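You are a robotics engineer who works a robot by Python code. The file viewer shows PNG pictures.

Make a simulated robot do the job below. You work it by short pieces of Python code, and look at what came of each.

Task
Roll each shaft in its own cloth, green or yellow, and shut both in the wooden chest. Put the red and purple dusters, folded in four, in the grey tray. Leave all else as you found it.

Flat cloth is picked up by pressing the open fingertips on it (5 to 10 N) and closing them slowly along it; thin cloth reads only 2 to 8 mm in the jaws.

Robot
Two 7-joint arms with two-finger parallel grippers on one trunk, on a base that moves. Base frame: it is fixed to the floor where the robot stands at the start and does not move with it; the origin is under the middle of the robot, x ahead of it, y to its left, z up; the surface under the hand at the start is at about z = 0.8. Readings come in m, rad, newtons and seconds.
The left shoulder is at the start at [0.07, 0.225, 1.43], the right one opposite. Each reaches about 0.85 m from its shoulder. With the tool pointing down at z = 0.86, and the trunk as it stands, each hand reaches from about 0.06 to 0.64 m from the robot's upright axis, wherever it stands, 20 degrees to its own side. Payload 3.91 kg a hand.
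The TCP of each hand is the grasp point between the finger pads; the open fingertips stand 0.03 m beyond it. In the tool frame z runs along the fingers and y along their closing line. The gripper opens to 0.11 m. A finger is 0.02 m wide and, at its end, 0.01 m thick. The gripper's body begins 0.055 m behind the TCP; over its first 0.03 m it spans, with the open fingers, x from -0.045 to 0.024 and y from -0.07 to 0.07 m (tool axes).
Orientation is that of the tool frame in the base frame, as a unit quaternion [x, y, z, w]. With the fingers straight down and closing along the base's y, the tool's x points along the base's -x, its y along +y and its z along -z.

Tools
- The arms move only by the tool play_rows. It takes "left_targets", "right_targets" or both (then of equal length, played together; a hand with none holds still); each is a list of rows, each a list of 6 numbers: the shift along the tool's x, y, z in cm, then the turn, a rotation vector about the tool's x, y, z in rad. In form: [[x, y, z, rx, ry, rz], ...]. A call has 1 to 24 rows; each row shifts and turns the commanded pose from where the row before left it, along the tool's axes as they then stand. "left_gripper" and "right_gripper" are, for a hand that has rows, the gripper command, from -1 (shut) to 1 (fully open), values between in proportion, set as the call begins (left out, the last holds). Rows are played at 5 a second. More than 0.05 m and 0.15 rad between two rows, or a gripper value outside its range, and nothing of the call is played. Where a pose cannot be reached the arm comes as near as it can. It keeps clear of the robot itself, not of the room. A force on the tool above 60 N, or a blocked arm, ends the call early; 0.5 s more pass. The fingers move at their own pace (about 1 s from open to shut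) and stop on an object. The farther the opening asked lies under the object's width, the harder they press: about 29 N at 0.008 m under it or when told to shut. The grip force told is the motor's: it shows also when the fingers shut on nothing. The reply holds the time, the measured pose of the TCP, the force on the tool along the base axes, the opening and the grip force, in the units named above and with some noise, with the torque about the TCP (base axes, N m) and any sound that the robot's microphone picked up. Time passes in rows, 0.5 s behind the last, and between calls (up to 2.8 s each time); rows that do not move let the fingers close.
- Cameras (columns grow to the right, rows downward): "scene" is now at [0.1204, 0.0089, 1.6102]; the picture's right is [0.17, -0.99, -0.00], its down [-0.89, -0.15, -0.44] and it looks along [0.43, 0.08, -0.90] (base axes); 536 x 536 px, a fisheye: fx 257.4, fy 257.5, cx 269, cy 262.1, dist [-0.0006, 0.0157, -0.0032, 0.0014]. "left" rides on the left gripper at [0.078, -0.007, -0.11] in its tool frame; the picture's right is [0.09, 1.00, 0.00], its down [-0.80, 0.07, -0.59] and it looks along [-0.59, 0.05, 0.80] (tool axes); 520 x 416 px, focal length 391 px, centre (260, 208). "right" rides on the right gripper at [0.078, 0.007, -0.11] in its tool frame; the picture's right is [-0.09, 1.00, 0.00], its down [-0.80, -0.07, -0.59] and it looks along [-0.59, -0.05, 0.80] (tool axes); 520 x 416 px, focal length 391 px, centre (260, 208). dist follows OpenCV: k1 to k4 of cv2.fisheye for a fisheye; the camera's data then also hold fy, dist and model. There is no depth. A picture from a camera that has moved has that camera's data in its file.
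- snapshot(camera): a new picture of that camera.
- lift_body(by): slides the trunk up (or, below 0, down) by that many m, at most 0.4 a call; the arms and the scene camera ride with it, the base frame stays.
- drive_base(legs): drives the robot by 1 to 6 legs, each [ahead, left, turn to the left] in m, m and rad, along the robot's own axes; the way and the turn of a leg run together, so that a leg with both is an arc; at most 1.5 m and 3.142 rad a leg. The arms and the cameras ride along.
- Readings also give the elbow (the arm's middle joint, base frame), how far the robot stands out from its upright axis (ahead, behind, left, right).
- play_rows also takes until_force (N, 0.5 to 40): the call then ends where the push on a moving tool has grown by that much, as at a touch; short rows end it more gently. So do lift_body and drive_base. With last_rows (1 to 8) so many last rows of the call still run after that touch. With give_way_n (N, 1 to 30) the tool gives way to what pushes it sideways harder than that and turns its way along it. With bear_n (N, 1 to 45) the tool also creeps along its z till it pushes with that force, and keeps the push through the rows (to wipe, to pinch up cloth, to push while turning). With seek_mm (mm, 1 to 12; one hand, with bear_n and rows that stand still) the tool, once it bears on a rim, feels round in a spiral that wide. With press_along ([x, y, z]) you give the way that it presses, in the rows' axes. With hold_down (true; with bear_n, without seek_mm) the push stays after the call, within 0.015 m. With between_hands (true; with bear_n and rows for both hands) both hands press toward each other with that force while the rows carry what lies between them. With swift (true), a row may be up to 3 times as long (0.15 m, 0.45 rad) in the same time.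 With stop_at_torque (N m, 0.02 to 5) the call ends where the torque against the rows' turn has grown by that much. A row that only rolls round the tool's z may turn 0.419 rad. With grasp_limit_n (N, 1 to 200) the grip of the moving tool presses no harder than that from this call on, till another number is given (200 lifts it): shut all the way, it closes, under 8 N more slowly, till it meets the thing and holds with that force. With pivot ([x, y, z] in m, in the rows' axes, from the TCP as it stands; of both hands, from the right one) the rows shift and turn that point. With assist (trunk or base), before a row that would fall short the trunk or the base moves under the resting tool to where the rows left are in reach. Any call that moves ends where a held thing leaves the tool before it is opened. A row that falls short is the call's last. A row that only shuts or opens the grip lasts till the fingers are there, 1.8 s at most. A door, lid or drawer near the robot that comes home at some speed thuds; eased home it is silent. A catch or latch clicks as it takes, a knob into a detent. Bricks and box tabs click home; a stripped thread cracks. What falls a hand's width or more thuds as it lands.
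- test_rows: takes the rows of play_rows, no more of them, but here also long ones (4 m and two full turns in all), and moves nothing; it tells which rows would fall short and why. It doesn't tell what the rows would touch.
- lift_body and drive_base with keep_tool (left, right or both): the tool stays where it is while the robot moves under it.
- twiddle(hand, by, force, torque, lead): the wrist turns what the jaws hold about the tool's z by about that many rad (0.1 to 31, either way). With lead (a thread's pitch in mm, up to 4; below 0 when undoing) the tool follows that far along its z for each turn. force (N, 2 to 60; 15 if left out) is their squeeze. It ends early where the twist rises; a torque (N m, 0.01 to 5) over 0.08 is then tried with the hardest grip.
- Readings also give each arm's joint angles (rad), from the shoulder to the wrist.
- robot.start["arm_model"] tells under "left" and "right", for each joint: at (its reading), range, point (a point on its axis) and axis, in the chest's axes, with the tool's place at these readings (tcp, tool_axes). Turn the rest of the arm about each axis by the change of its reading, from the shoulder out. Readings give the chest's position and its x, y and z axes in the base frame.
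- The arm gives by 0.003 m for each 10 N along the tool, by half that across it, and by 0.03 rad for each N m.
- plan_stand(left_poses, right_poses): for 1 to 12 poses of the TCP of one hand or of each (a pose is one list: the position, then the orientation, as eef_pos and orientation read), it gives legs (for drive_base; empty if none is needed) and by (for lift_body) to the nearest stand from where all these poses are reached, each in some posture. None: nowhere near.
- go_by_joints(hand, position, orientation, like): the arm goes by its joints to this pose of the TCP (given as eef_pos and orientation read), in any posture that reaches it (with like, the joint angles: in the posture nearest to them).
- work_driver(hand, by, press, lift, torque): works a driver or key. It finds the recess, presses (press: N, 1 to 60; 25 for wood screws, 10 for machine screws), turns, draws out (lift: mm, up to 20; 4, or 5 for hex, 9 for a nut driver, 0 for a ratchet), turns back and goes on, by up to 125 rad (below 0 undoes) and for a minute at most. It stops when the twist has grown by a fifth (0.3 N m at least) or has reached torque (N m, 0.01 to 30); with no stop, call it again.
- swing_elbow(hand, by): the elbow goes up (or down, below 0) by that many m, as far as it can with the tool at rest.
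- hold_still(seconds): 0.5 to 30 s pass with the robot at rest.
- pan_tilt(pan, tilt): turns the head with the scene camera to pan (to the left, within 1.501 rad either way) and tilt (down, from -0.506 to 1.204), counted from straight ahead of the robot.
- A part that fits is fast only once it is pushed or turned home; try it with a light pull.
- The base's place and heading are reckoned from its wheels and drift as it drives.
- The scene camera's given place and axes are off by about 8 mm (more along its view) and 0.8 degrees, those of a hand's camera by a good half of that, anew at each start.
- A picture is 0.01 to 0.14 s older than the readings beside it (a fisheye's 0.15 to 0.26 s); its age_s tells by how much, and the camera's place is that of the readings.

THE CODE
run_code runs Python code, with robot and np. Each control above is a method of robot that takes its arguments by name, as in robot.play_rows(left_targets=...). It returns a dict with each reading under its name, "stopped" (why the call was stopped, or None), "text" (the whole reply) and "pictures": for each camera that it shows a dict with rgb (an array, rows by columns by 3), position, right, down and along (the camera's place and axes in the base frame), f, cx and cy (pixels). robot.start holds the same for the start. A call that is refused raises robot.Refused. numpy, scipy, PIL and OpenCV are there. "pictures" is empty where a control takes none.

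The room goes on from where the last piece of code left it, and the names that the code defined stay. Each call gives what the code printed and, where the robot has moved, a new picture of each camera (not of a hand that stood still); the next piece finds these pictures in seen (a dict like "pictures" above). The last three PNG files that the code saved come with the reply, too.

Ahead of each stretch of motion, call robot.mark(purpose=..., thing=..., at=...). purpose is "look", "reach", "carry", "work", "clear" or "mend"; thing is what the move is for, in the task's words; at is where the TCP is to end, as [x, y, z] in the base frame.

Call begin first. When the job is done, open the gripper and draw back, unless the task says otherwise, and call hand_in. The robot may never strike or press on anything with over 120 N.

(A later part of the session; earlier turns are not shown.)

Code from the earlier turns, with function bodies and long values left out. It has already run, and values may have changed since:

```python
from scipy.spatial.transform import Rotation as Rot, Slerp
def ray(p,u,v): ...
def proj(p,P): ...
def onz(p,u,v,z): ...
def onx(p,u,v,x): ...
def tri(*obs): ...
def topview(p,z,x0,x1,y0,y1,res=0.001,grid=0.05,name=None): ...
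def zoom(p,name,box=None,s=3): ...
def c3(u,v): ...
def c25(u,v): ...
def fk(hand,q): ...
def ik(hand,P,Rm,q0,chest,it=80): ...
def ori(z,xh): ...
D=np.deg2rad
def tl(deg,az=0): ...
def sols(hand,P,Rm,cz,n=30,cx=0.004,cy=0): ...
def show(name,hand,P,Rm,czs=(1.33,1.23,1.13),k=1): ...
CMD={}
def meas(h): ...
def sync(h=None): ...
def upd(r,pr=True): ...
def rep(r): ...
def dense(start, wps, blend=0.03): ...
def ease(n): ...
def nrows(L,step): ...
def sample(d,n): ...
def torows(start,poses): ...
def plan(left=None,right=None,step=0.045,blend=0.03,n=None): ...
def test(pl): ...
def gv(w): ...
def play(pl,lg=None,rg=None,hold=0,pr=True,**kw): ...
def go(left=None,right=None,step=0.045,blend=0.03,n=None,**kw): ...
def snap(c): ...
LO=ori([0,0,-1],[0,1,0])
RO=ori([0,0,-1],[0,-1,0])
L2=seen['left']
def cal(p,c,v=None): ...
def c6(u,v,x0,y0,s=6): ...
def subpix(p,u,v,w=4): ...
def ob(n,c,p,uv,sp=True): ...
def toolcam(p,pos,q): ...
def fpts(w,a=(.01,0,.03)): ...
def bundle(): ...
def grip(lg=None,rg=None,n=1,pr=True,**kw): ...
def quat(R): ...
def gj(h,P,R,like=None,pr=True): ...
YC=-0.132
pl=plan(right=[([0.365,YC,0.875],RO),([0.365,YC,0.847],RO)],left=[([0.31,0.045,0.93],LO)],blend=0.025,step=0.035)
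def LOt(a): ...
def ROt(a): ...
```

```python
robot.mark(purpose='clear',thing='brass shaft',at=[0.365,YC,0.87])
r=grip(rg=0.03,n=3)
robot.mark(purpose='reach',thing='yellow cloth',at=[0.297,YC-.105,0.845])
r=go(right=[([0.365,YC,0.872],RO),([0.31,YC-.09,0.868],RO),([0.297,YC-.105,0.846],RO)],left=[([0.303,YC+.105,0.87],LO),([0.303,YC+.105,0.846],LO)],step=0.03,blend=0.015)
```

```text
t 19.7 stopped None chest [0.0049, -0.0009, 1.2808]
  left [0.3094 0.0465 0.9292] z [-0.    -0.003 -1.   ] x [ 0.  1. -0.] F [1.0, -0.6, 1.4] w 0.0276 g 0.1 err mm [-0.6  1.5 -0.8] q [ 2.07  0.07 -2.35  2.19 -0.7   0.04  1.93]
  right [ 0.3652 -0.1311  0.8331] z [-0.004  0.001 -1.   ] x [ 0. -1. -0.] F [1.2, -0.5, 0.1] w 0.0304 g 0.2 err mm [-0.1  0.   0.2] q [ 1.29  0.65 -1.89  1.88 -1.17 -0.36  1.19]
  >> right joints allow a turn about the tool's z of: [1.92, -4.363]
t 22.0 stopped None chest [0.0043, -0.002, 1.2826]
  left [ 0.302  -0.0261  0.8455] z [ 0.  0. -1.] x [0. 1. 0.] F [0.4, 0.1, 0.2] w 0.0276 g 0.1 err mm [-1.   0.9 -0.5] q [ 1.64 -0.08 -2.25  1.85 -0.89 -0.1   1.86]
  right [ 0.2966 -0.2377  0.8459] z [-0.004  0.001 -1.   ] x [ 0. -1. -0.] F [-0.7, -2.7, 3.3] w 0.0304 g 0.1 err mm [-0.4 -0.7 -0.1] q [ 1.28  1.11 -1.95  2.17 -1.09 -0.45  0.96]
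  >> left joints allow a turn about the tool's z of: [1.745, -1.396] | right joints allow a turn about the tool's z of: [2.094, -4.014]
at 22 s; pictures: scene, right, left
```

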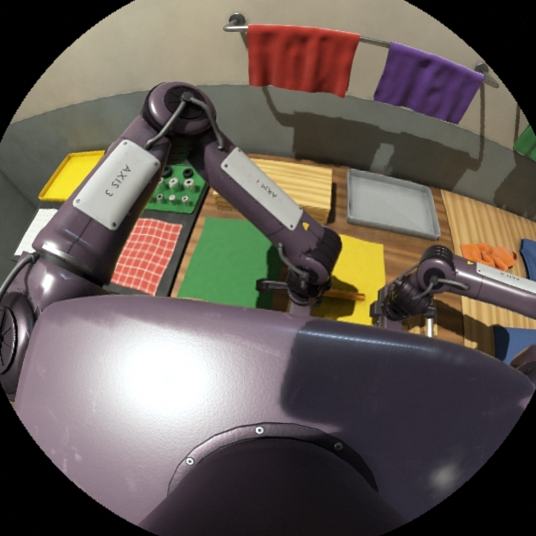

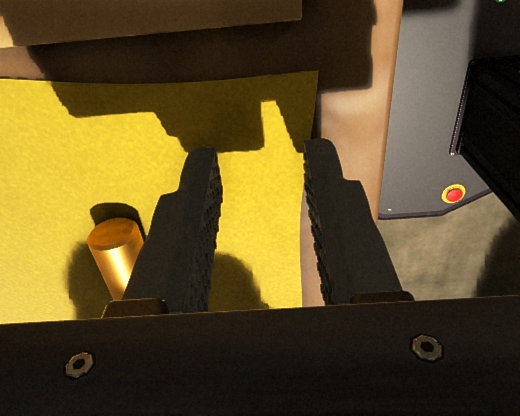

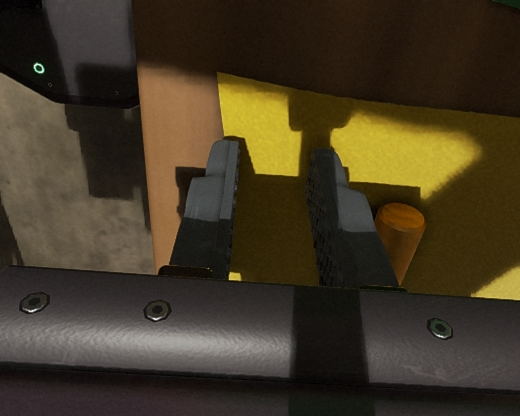

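```python
L3=seen['left'];R3=seen['right']
l=cal(L3,'left');r_=cal(R3,'right')
print('L corner',onz(l,218,72,.802),onz(l,223,135,.802),onz(l,229,275,.802),'shaft end',onz(l,400,216,.814))
print('R corner',onz(r_,318,70.5,.802),onz(r_,312,135,.802),onz(r_,301,230,.802),onz(r_,302,300,.802),'shaft end',onz(r_,111,233,.814))
print('Ynl',tri((l,218,72),(cal(L2,'left'),*c3(611,161))))
def bright(p,g=0.6):
    q=dict(p);q['rgb']=np.clip(255*(p['rgb']/255.)**g,0,255).astype(np.uint8);return q
zoom(bright(L3),'a.png',(120,40,480,300),4);zoom(bright(R3),'b.png',(50,40,410,320),4)
```

```text
L corner [0.2773 0.0054 0.802 ] [ 0.2803 -0.0209  0.802 ] [ 0.2868 -0.1047  0.802 ] shaft end [ 0.362  -0.0472  0.814 ]
R corner [ 0.2736 -0.2676  0.802 ] [ 0.2759 -0.2424  0.802 ] [ 0.2813 -0.1938  0.802 ] [ 0.2818 -0.144   0.802 ] shaft end [ 0.3641 -0.2096  0.814 ]
Ynl (array([0.2783, 0.0095, 0.8153]), [0.0001, 0.0001])
at 22 s; pictures: a.png, b.png
```

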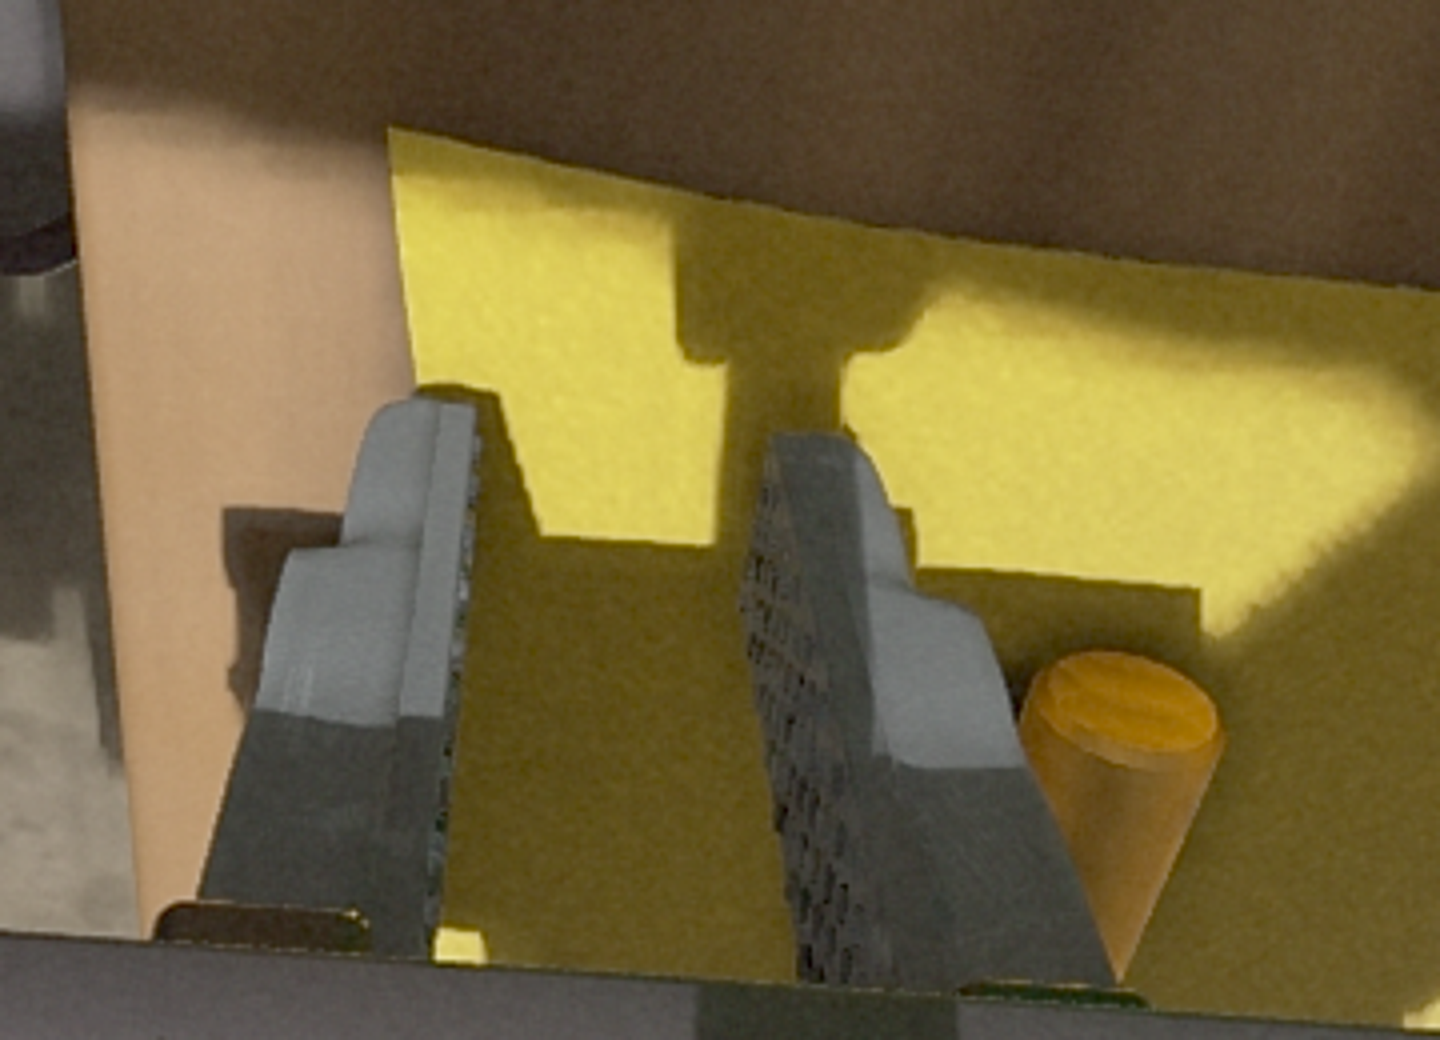

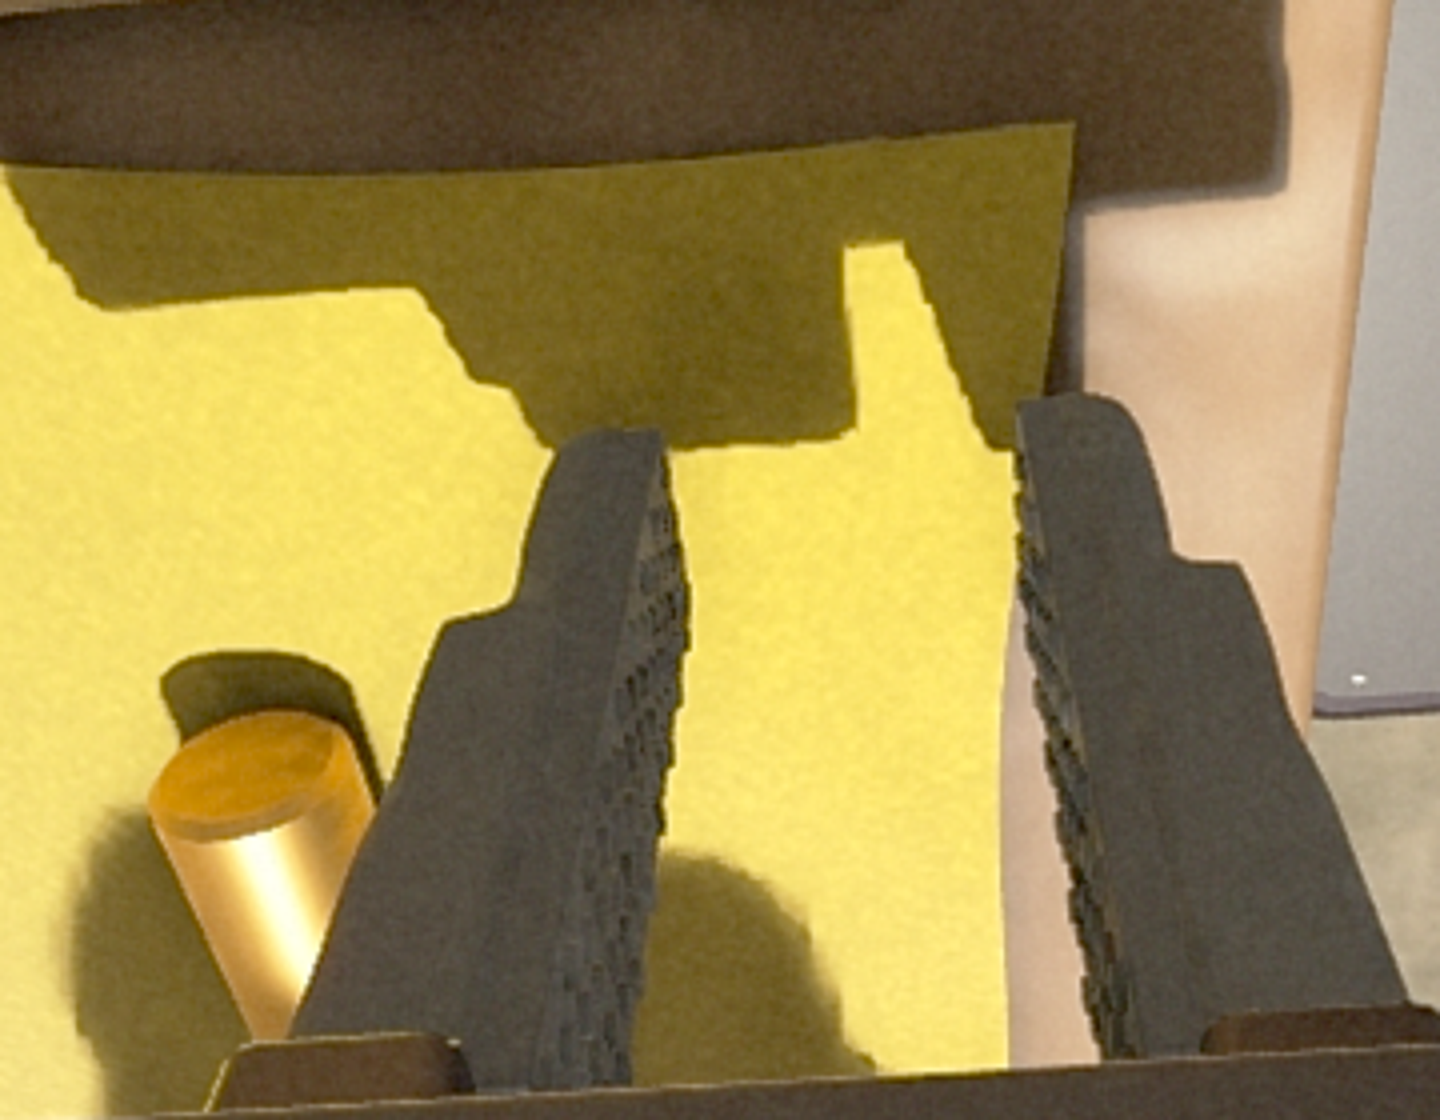

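```python
robot.mark(purpose='reach',thing='yellow cloth',at=[0.31,YC-.105,0.832])
r=go(right=[([0.298,YC-.105,0.836],RO)],left=[([0.303,YC+.105,0.836],LO)],n=2)
Z=[[0]*6]
r=upd(robot.play_rows(left_targets=Z*4,right_targets=Z*4,bear_n=7));sync()
print(r['text'])
```

```text
t 23.0 stopped None chest [0.0043, -0.002, 1.2808]
  left [ 0.3023 -0.026   0.8357] z [-0.    -0.003 -1.   ] x [ 0.  1. -0.] F [-1.2, -0.1, -0.2] w 0.0276 g 0.2 err mm [-0.7  1.  -0.3] q [ 1.61 -0.07 -2.25  1.82 -0.9  -0.13  1.84]
  right [ 0.2975 -0.2375  0.8359] z [-0.004  0.001 -1.   ] x [ 0. -1. -0.] F [0.0, 1.1, -1.4] w 0.0304 g 0.1 err mm [-0.5 -0.5 -0.1] q [ 1.26  1.1  -1.96  2.14 -1.06 -0.46  0.95]
  >> left joints allow a turn about the tool's z of: [1.745, -1.396] | right joints allow a turn about the tool's z of: [2.094, -4.014]
t 24.0 stopped None chest [0.0027, -0.0015, 1.2813]
  left [ 0.302  -0.0263  0.8315] z [ 0.003 -0.    -1.   ] x [0. 1. 0.] F [0.5, 1.4, 11.1] w 0.0275 g 0.0 err mm [-1.   0.7 -4.5] q [ 1.6  -0.08 -2.26  1.81 -0.89 -0.13  1.83]
  right [ 0.2971 -0.2372  0.8317] z [ 0. -0. -1.] x [ 0. -1.  0.] F [-0.3, -2.2, 8.5] w 0.0304 g 0.0 err mm [-0.9 -0.2 -4.3] q [ 1.25  1.09 -1.96  2.13 -1.05 -0.47  0.94]
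  >> left joints allow a turn about the tool's z of: [1.745, -1.396] | right joints allow a turn about the tool's z of: [2.094, -4.014]
time: 24.0
left_eef_pos: [0.302, -0.0263, 0.8315]
left_orientation: [0.708, 0.706, 0.001, 0.001]
left_ft_force: [0.5, 1.4, 11.1]
left_mean force: [-0.33, 0.31, 3.39]
left_torque: [-0.04, 0.23, -0.03]
left_grip_width: 0.0275
left_grip_force: 0.0
left_joint angles: [1.595, -0.075, -2.255, 1.808, -0.894, -0.129, 1.829]
left_elbow: [0.368, 0.187, 1.2761]
right_eef_pos: [0.2971, -0.2372, 0.8317]
right_orientation: [0.708, -0.707, 0.0, 0.0]
right_ft_force: [-0.3, -2.2, 8.5]
right_mean force: [-0.5, -1.22, 3.97]
right_torque: [0.23, -0.14, 0.03]
right_grip_width: 0.0304
right_grip_force: 0.0
right_joint angles: [1.251, 1.091, -1.958, 2.131, -1.049, -0.469, 0.941]
right_elbow: [0.214, -0.483, 1.226]
left joints allow a turn about the tool's z of: [1.745, -1.396]
right joints allow a turn about the tool's z of: [2.094, -4.014]
trunk travel left (down, up): [-0.776, 0.164]
robot x, y, heading: [0.0004, -0.001, 0.007]
stands out: [0.43, 0.26, 0.29, 0.56]
chest position: [0.0027, -0.0015, 1.2813]
chest axes: [[1.0, -0.0001, -0.0021], [0.0001, 1.0, 0.0011], [0.0021, -0.0011, 1.0]]
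head pan, tilt: [0.173, 1.117]
at 24 s; pictures: scene, right, left
```

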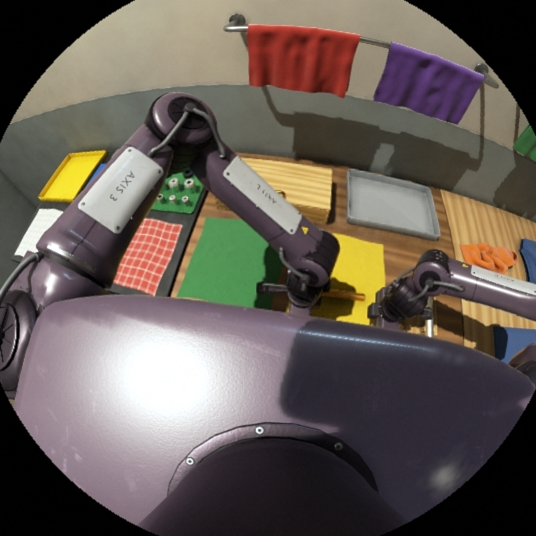

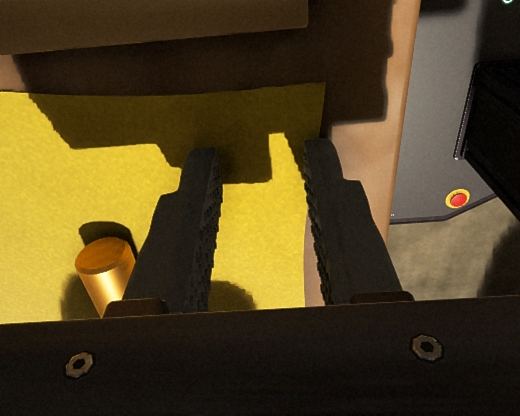

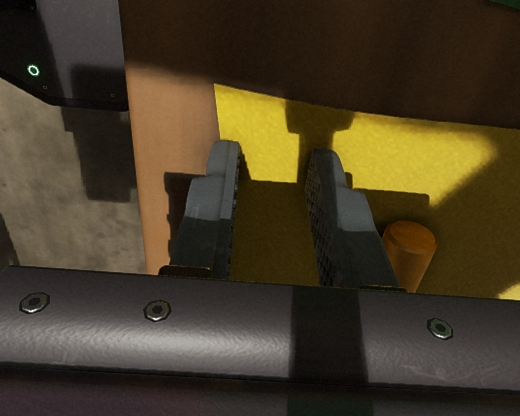

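```python
robot.mark(purpose='work',thing='yellow cloth',at=[0.309,YC-.105,0.832])
def rel(h,d,R=None): return (CMD[h][0]+np.array(d,float),CMD[h][1] if R is None else R)
r=go(left=[rel('left',[0.011,0,0])],right=[rel('right',[0.012,0,0])],n=5,hold=3,lg=0,rg=0,bear_n=7,grasp_limit_n=25)
```

```text
t 25.8 stopped None chest [0.0028, -0.0016, 1.2809]
  left [ 0.3122 -0.0274  0.8316] z [-0.007 -0.001 -1.   ] x [ 0.01  1.   -0.  ] F [-2.7, -1.3, 5.8] w 0.0 g 1.2 err mm [-0.8 -1.1  0.1] q [ 1.6  -0.07 -2.25  1.78 -0.89 -0.1   1.8 ]
  right [ 0.3087 -0.2363  0.8318] z [ 0.003  0.    -1.   ] x [ 0. -1.  0.] F [-0.7, -0.6, 5.6] w 0.0018 g 28.8 err mm [-0.4  0.9  0.1] q [ 1.26  1.08 -1.94  2.1  -1.06 -0.45  0.94]
  >> left joints allow a turn about the tool's z of: [1.745, -1.571] | right joints allow a turn about the tool's z of: [2.094, -4.014]
at 26 s; pictures: scene, right, left
```

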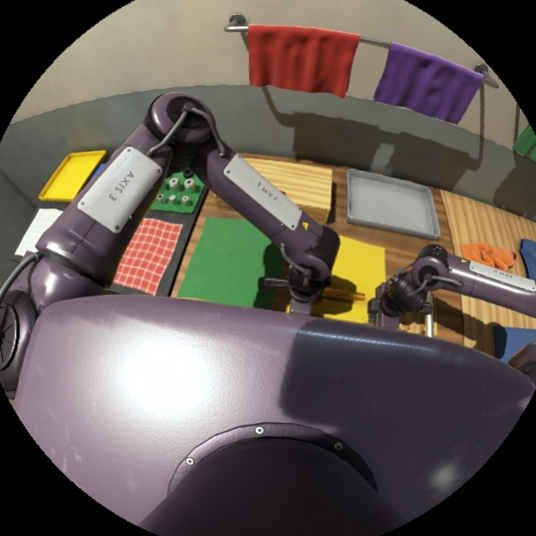

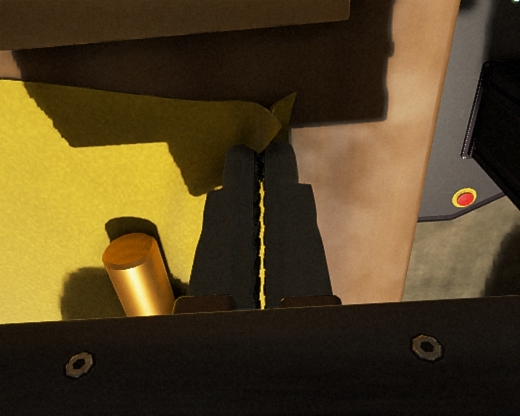

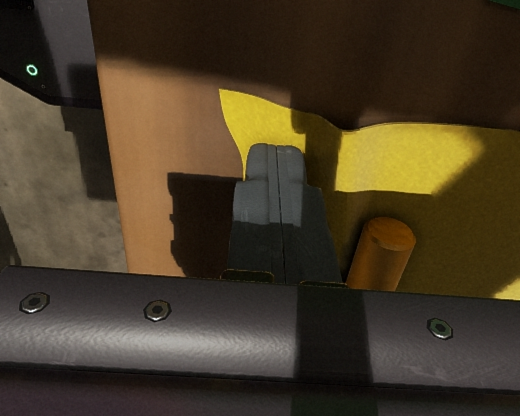

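```python
L4=seen['left'];R4=seen['right']
zoom(bright(L4),'a.png',(120,40,520,310),3.6);zoom(bright(R4),'b.png',(0,40,400,320),3.6)
l=cal(L4,'left');print(onz(l,219,89,.802),onz(l,243,160,.802),onz(l,389,234,.812),onz(cal(R4,'right'),131,250,.812))
```

```text
[0.2892 0.0025 0.802 ] [ 0.2996 -0.0256  0.802 ] [ 0.3639 -0.0498  0.812 ] [ 0.3642 -0.2078  0.812 ]
at 26 s; pictures: a.png, b.png
```

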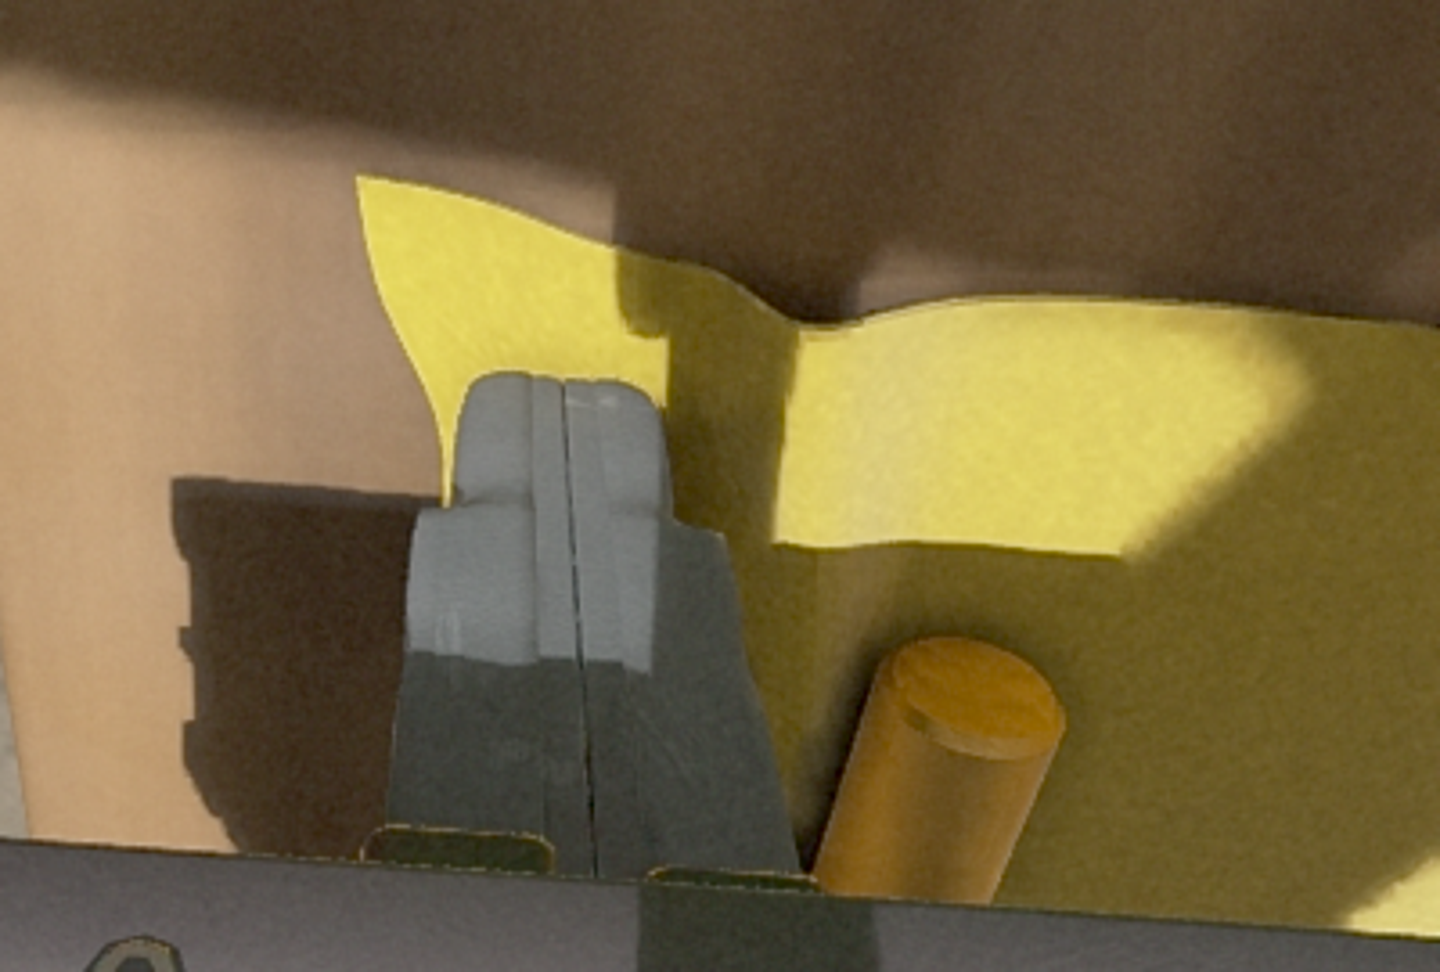

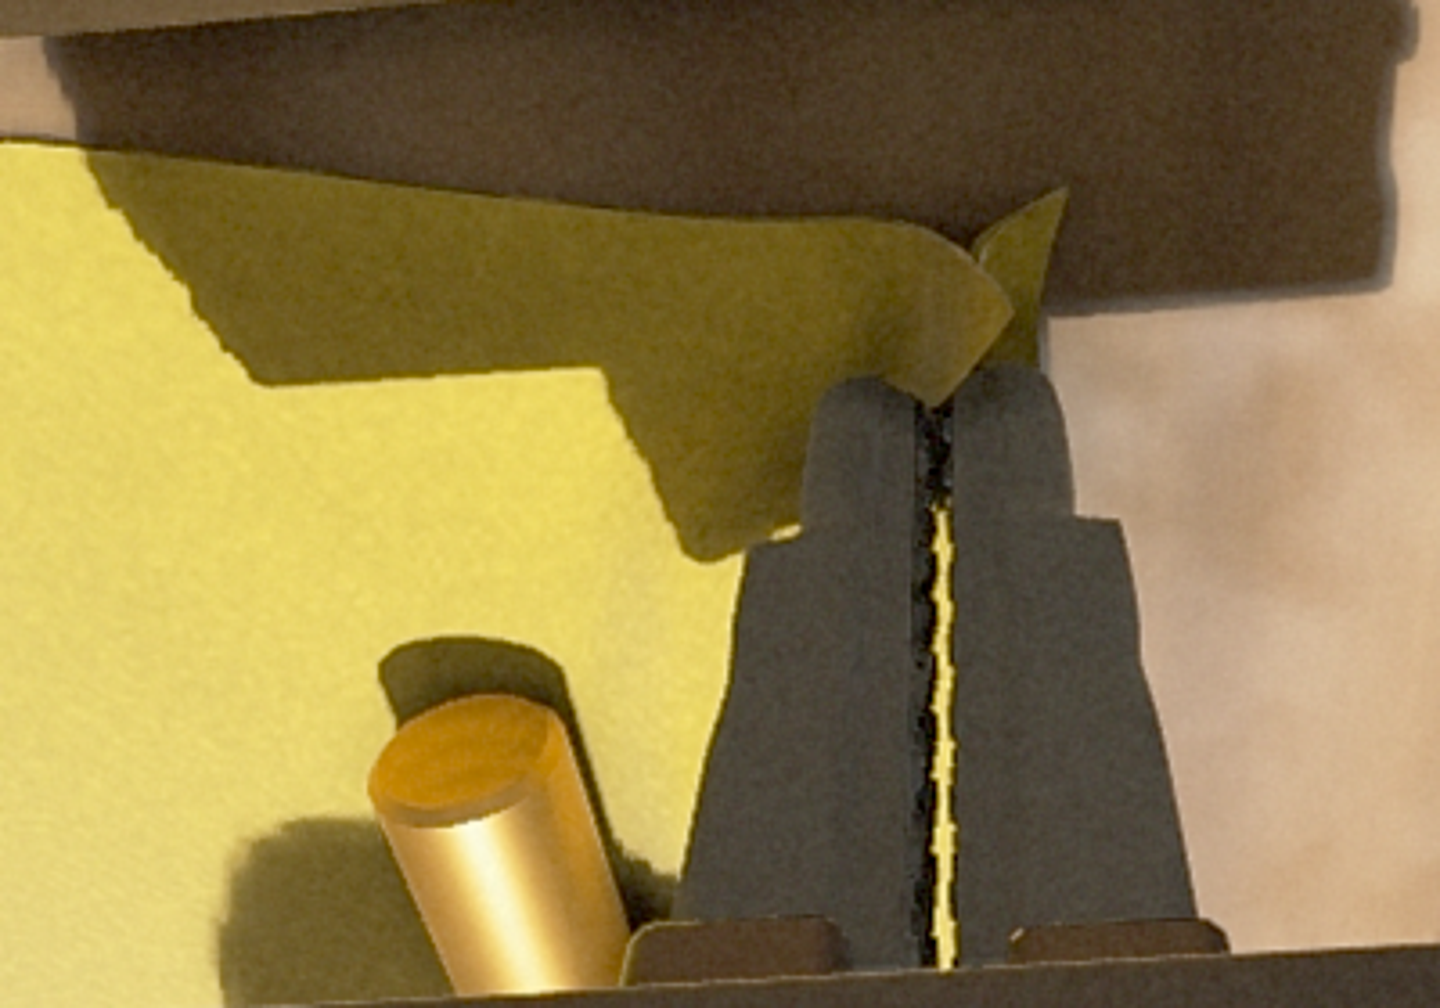

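```python
robot.mark(purpose='mend',thing='yellow cloth',at=[0.318,YC+.105,0.832])
r=go(left=[([0.313,YC+.105,0.846],LO)],n=2,pr=False)
r=go(left=[([0.318,YC+.105,0.846],LO)],n=2,lg=0.03,grasp_limit_n=200)
l=cal(snap('left'),'left');zoom(bright(l),'a.png',(120,40,520,310),3.6)
```

```text
t 27.6 stopped None chest [0.0036, -0.0014, 1.2809]
  left [ 0.3185 -0.0252  0.8433] z [ 0.008  0.003 -1.   ] x [-0.  1.  0.] F [-2.7, -1.3, -2.1] w 0.03 g 0.2 err mm [ 0.5  1.8 -2.7] q [ 1.63 -0.05 -2.23  1.8  -0.92 -0.1   1.81]
  right [ 0.3087 -0.2364  0.8318] z [ 0.003  0.    -1.   ] x [ 0. -1.  0.] F [-1.0, -1.0, 6.1] w 0.0018 g 28.7 err mm [ 0.  -0.1  0. ] q [ 1.26  1.08 -1.94  2.1  -1.06 -0.45  0.94]
  >> left joints allow a turn about the tool's z of: [1.92, -1.396]
at 28 s; pictures: scene, left, a.png
```

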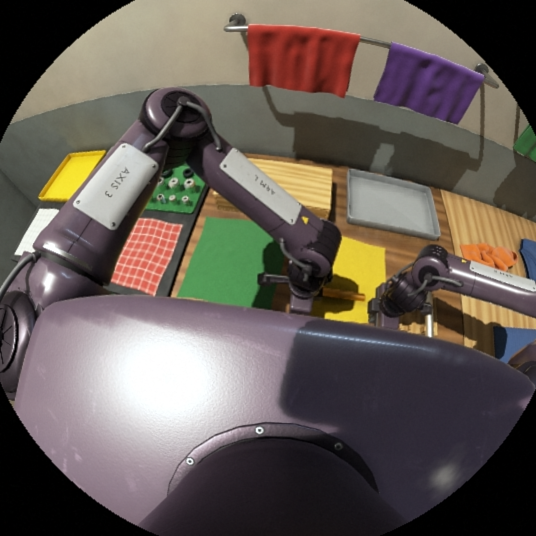

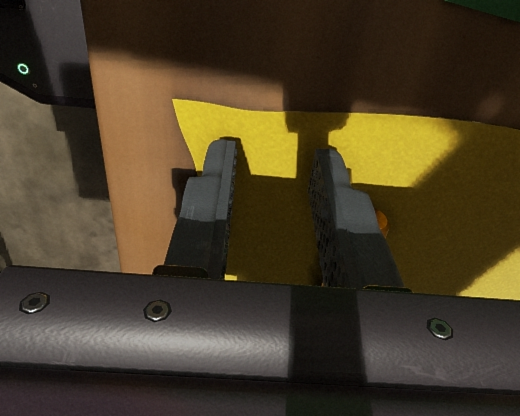

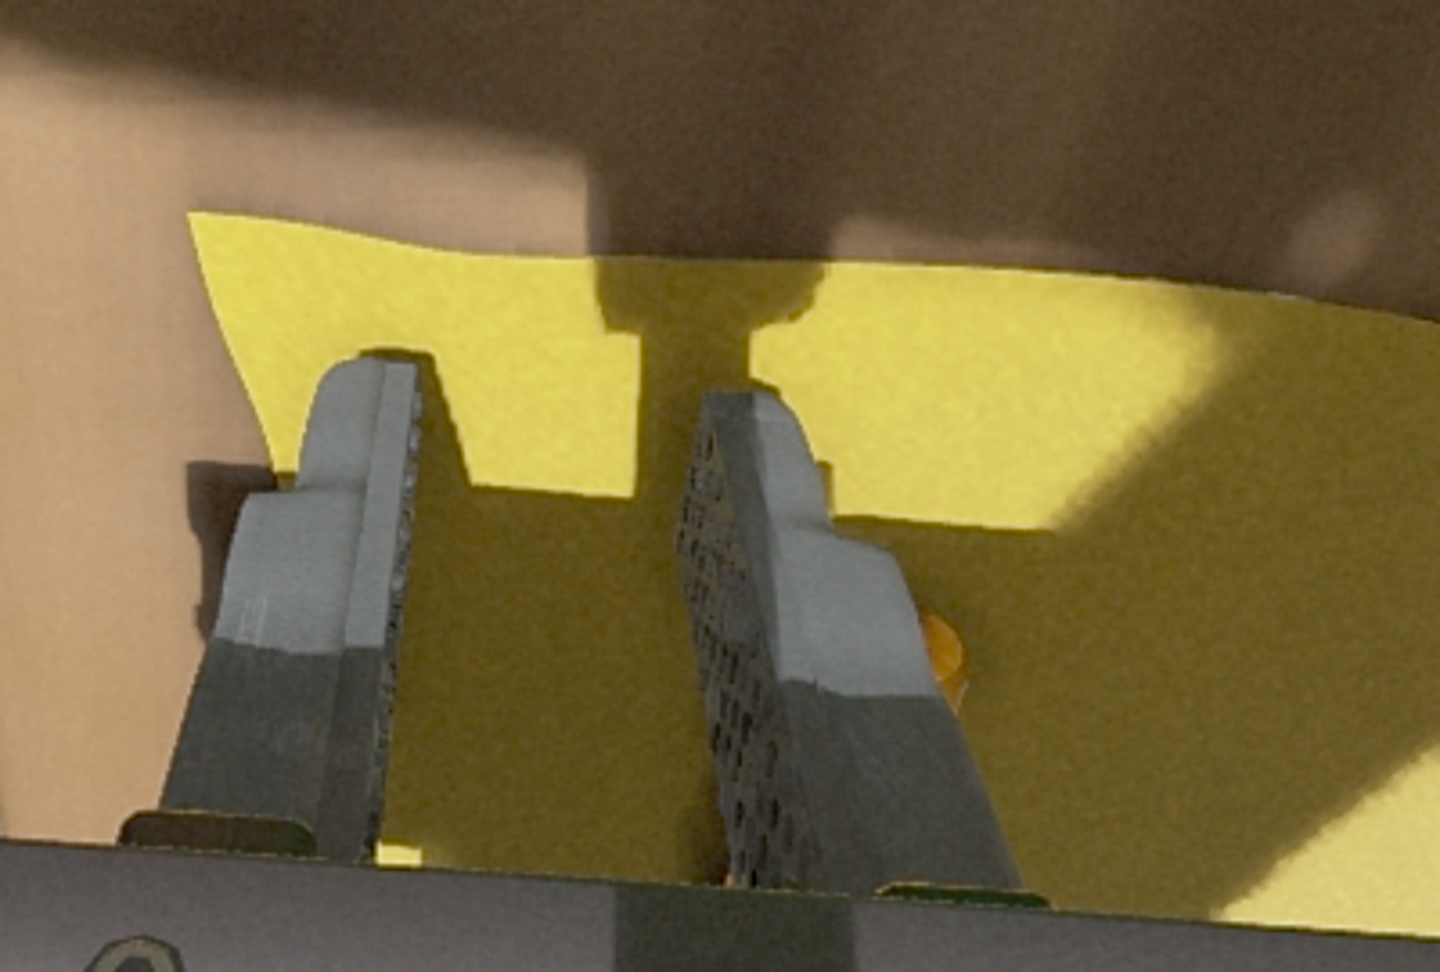

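```python
sync('left')
print(onz(l,172.5,99,.801),onz(l,196,170,.801),onz(l,186,140,.801))
e=onz(l,192,160,.801);print(e)
xc=e[0]+0.006+0.018
r=go(left=[([xc,YC+.105,0.842],LO),([xc,YC+.105,0.8335],LO)],n=3,lg=0.036,pr=False)
r=upd(robot.play_rows(left_targets=Z*3,bear_n=8));sync('left')
r=upd(robot.play_rows(left_targets=Z*8,bear_n=8,left_gripper=-1,grasp_limit_n=25));sync('left')
```

```text
[ 0.2766 -0.0056  0.801 ] [ 0.286  -0.0375  0.801 ] [ 0.2817 -0.0231  0.801 ]
[ 0.2842 -0.0325  0.801 ]
t 29.4 stopped None chest [0.0034, -0.0014, 1.281]
  left [ 0.3083 -0.027   0.8316] z [ 0.001  0.001 -1.   ] x [-0.  1.  0.] F [0.4, -0.3, 7.0] w 0.036 g 0.0 err mm [ 0.1  0.  -1.9] q [ 1.59 -0.07 -2.24  1.79 -0.91 -0.12  1.82]
  right [ 0.3087 -0.2364  0.8318] z [ 0.003  0.    -1.   ] x [ 0. -1.  0.] F [-0.9, -1.2, 5.1] w 0.0018 g 29.1 err mm [ 0.  -0.1  0. ] q [ 1.26  1.08 -1.94  2.1  -1.06 -0.45  0.94]
  >> left joints allow a turn about the tool's z of: [1.92, -1.396]
t 32.4 stopped None chest [0.0032, -0.0015, 1.2809]
  left [ 0.3089 -0.0283  0.8318] z [ 0.006 -0.003 -1.   ] x [-0.01  1.   -0.  ] F [0.4, -1.2, 7.6] w 0.0024 g 28.4 err mm [ 0.6 -1.3  0.2] q [ 1.59 -0.06 -2.24  1.79 -0.9  -0.13  1.81]
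  right [ 0.3087 -0.2364  0.8318] z [ 0.003  0.    -1.   ] x [ 0. -1.  0.] F [-0.9, -1.0, 6.0] w 0.0018 g 29.1 err mm [ 0.  -0.1  0. ] q [ 1.26  1.08 -1.94  2.1  -1.06 -0.45  0.94]
  >> left joints allow a turn about the tool's z of: [1.92, -1.396]
at 32 s; pictures: scene, left
```

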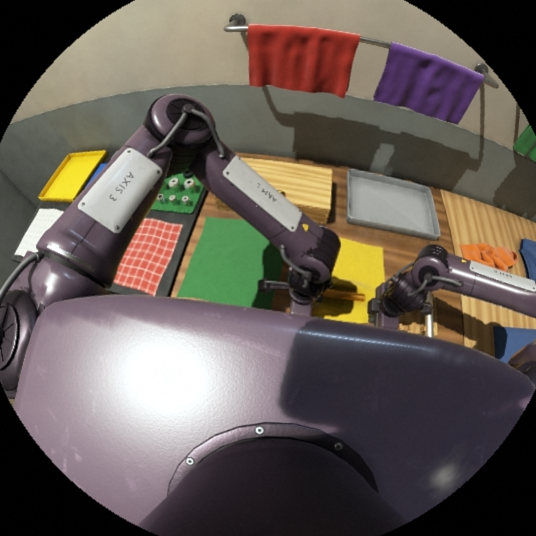

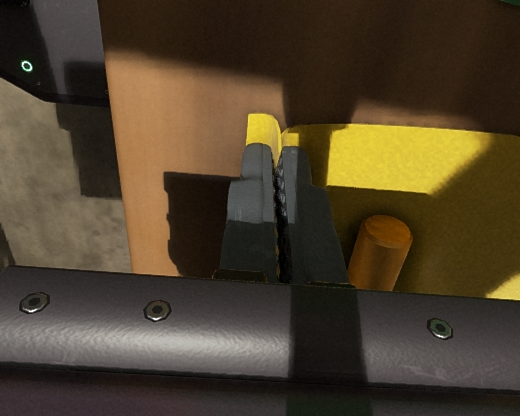

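```python
l=cal(seen['left'],'left');print(onz(l,387,231,.812))
def lean(h,a,side=0):
    # a>0: top of the tool ahead (+x); side>0: tool points toward the other hand
    R=LOt(side) if h=='left' else ROt(side)
    return Rot.from_rotvec([0,D(a),0]).as_matrix()@R
def tip(P,R,d=0.03): return (np.array(P,float)-d*R[:,2],R)
arc=[(0.313,0.818,0),(0.325,0.834,5),(0.350,0.844,15),(0.371,0.838,25),(0.380,0.827,30)]
pl=plan(left=[tip([x,YC+.105,z+.0025],lean('left',a)) for x,z,a in arc],right=[tip([x,YC-.105,z+.0025],lean('right',a)) for x,z,a in arc],step=0.016,blend=0.008)
print(len(pl['left']));r=test(pl)
if 'every row' in r['text']:
    robot.mark(purpose='work',thing='yellow cloth',at=list(map(float,pl['right'][-1][0])))
    r=play(pl)
    zoom(bright(snap('left')),'a.png',(60,40,520,310),3);zoom(bright(snap('right')),'b.png',(0,40,460,320),3)
```

```text
[ 0.3603 -0.0497  0.812 ]
16
test: every row is in reach
t 36.2 stopped None chest [0.0059, -0.0017, 1.2806]
  left [ 0.395  -0.0265  0.8521] z [-0.507  0.001 -0.862] x [0. 1. 0.] F [-0.4, -2.3, 1.0] w 0.0024 g 28.9 err mm [-0.   0.5 -3.4] q [ 1.52 -0.14 -2.25  1.11 -1.09  0.74  1.26]
  right [ 0.3961 -0.2385  0.852 ] z [-0.5    0.001 -0.866] x [-0.01 -1.    0.  ] F [0.9, 0.1, -1.9] w 0.0018 g 29.2 err mm [ 1.1 -1.5 -3.5] q [ 1.51  0.58 -2.15  1.41 -1.31  0.43  0.78]
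  >> left joints allow a turn about the tool's z of: [4.538, -1.92] | right joints allow a turn about the tool's z of: [2.269, -3.84]
at 36 s; pictures: scene, right, left, a.png, b.png
```

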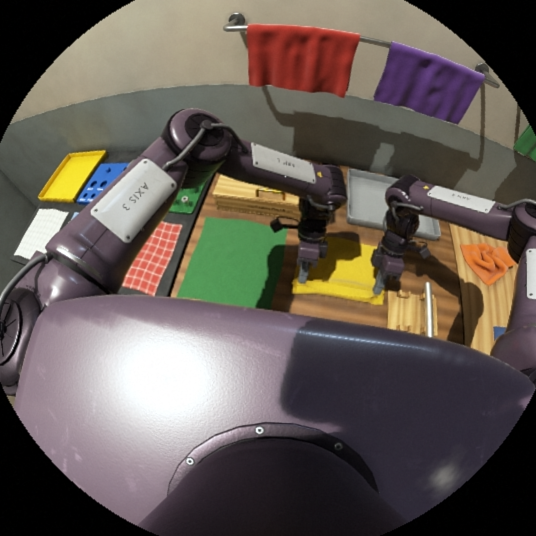

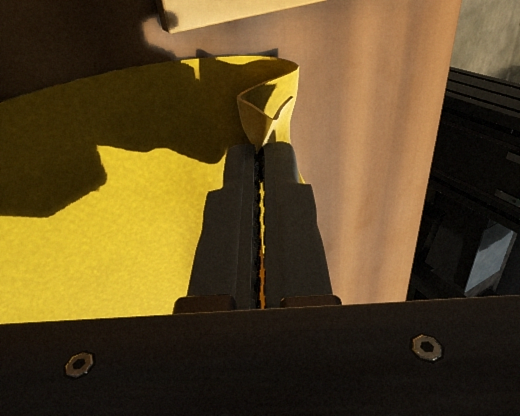

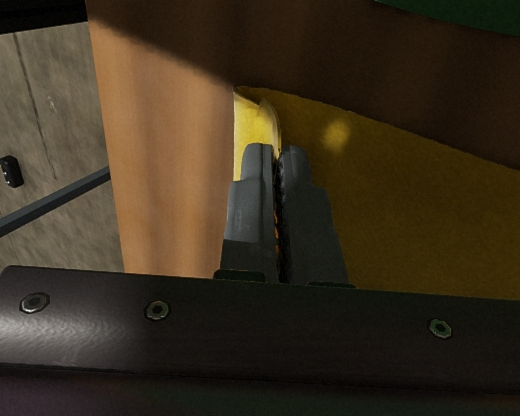

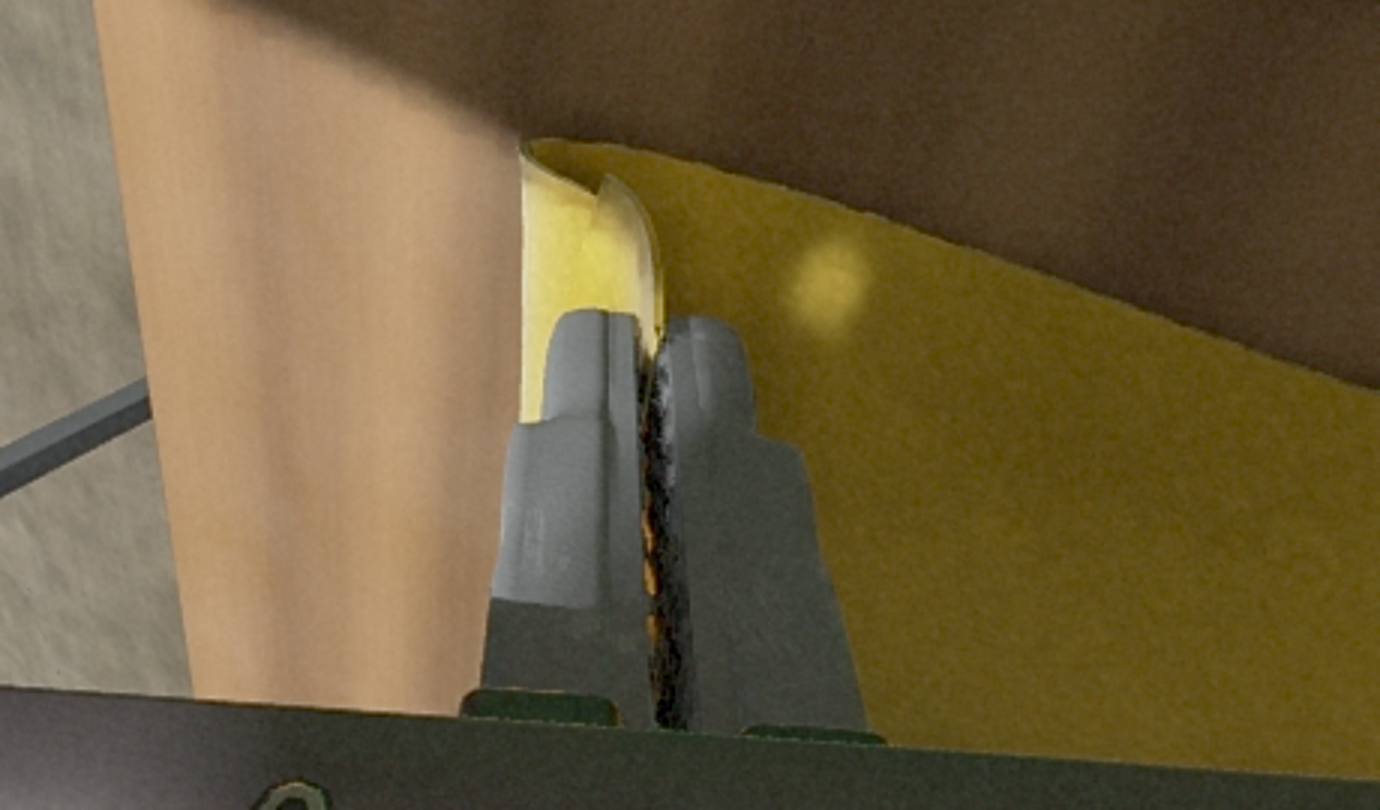

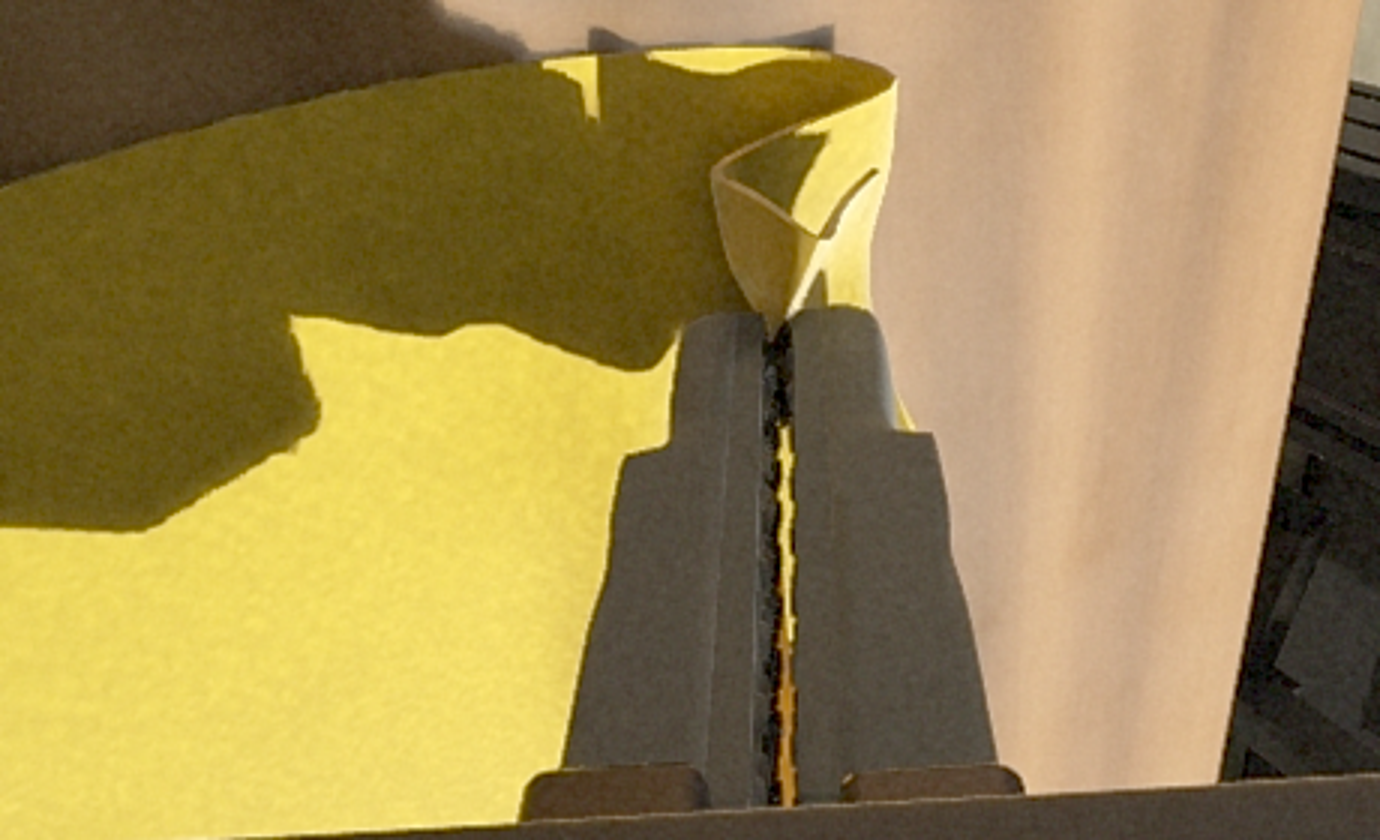

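```python
sync()
def stack(c,n=6):
    ps=[robot.snapshot(camera=c)['pictures'][c] for _ in range(n)]
    p=dict(ps[-1]);p['rgb']=np.mean([q['rgb'].astype(float) for q in ps],0).round().astype(np.uint8);return cal(p,c)
sc=stack('scene')
zoom(sc,'a.png',(275,230,405,320),10)
topview(sc,0.82,0.28,0.5,-0.3,0.04,res=0.0003,grid=0.02,name='b.png')
```

```text
at 36 s; pictures: a.png, b.png
```

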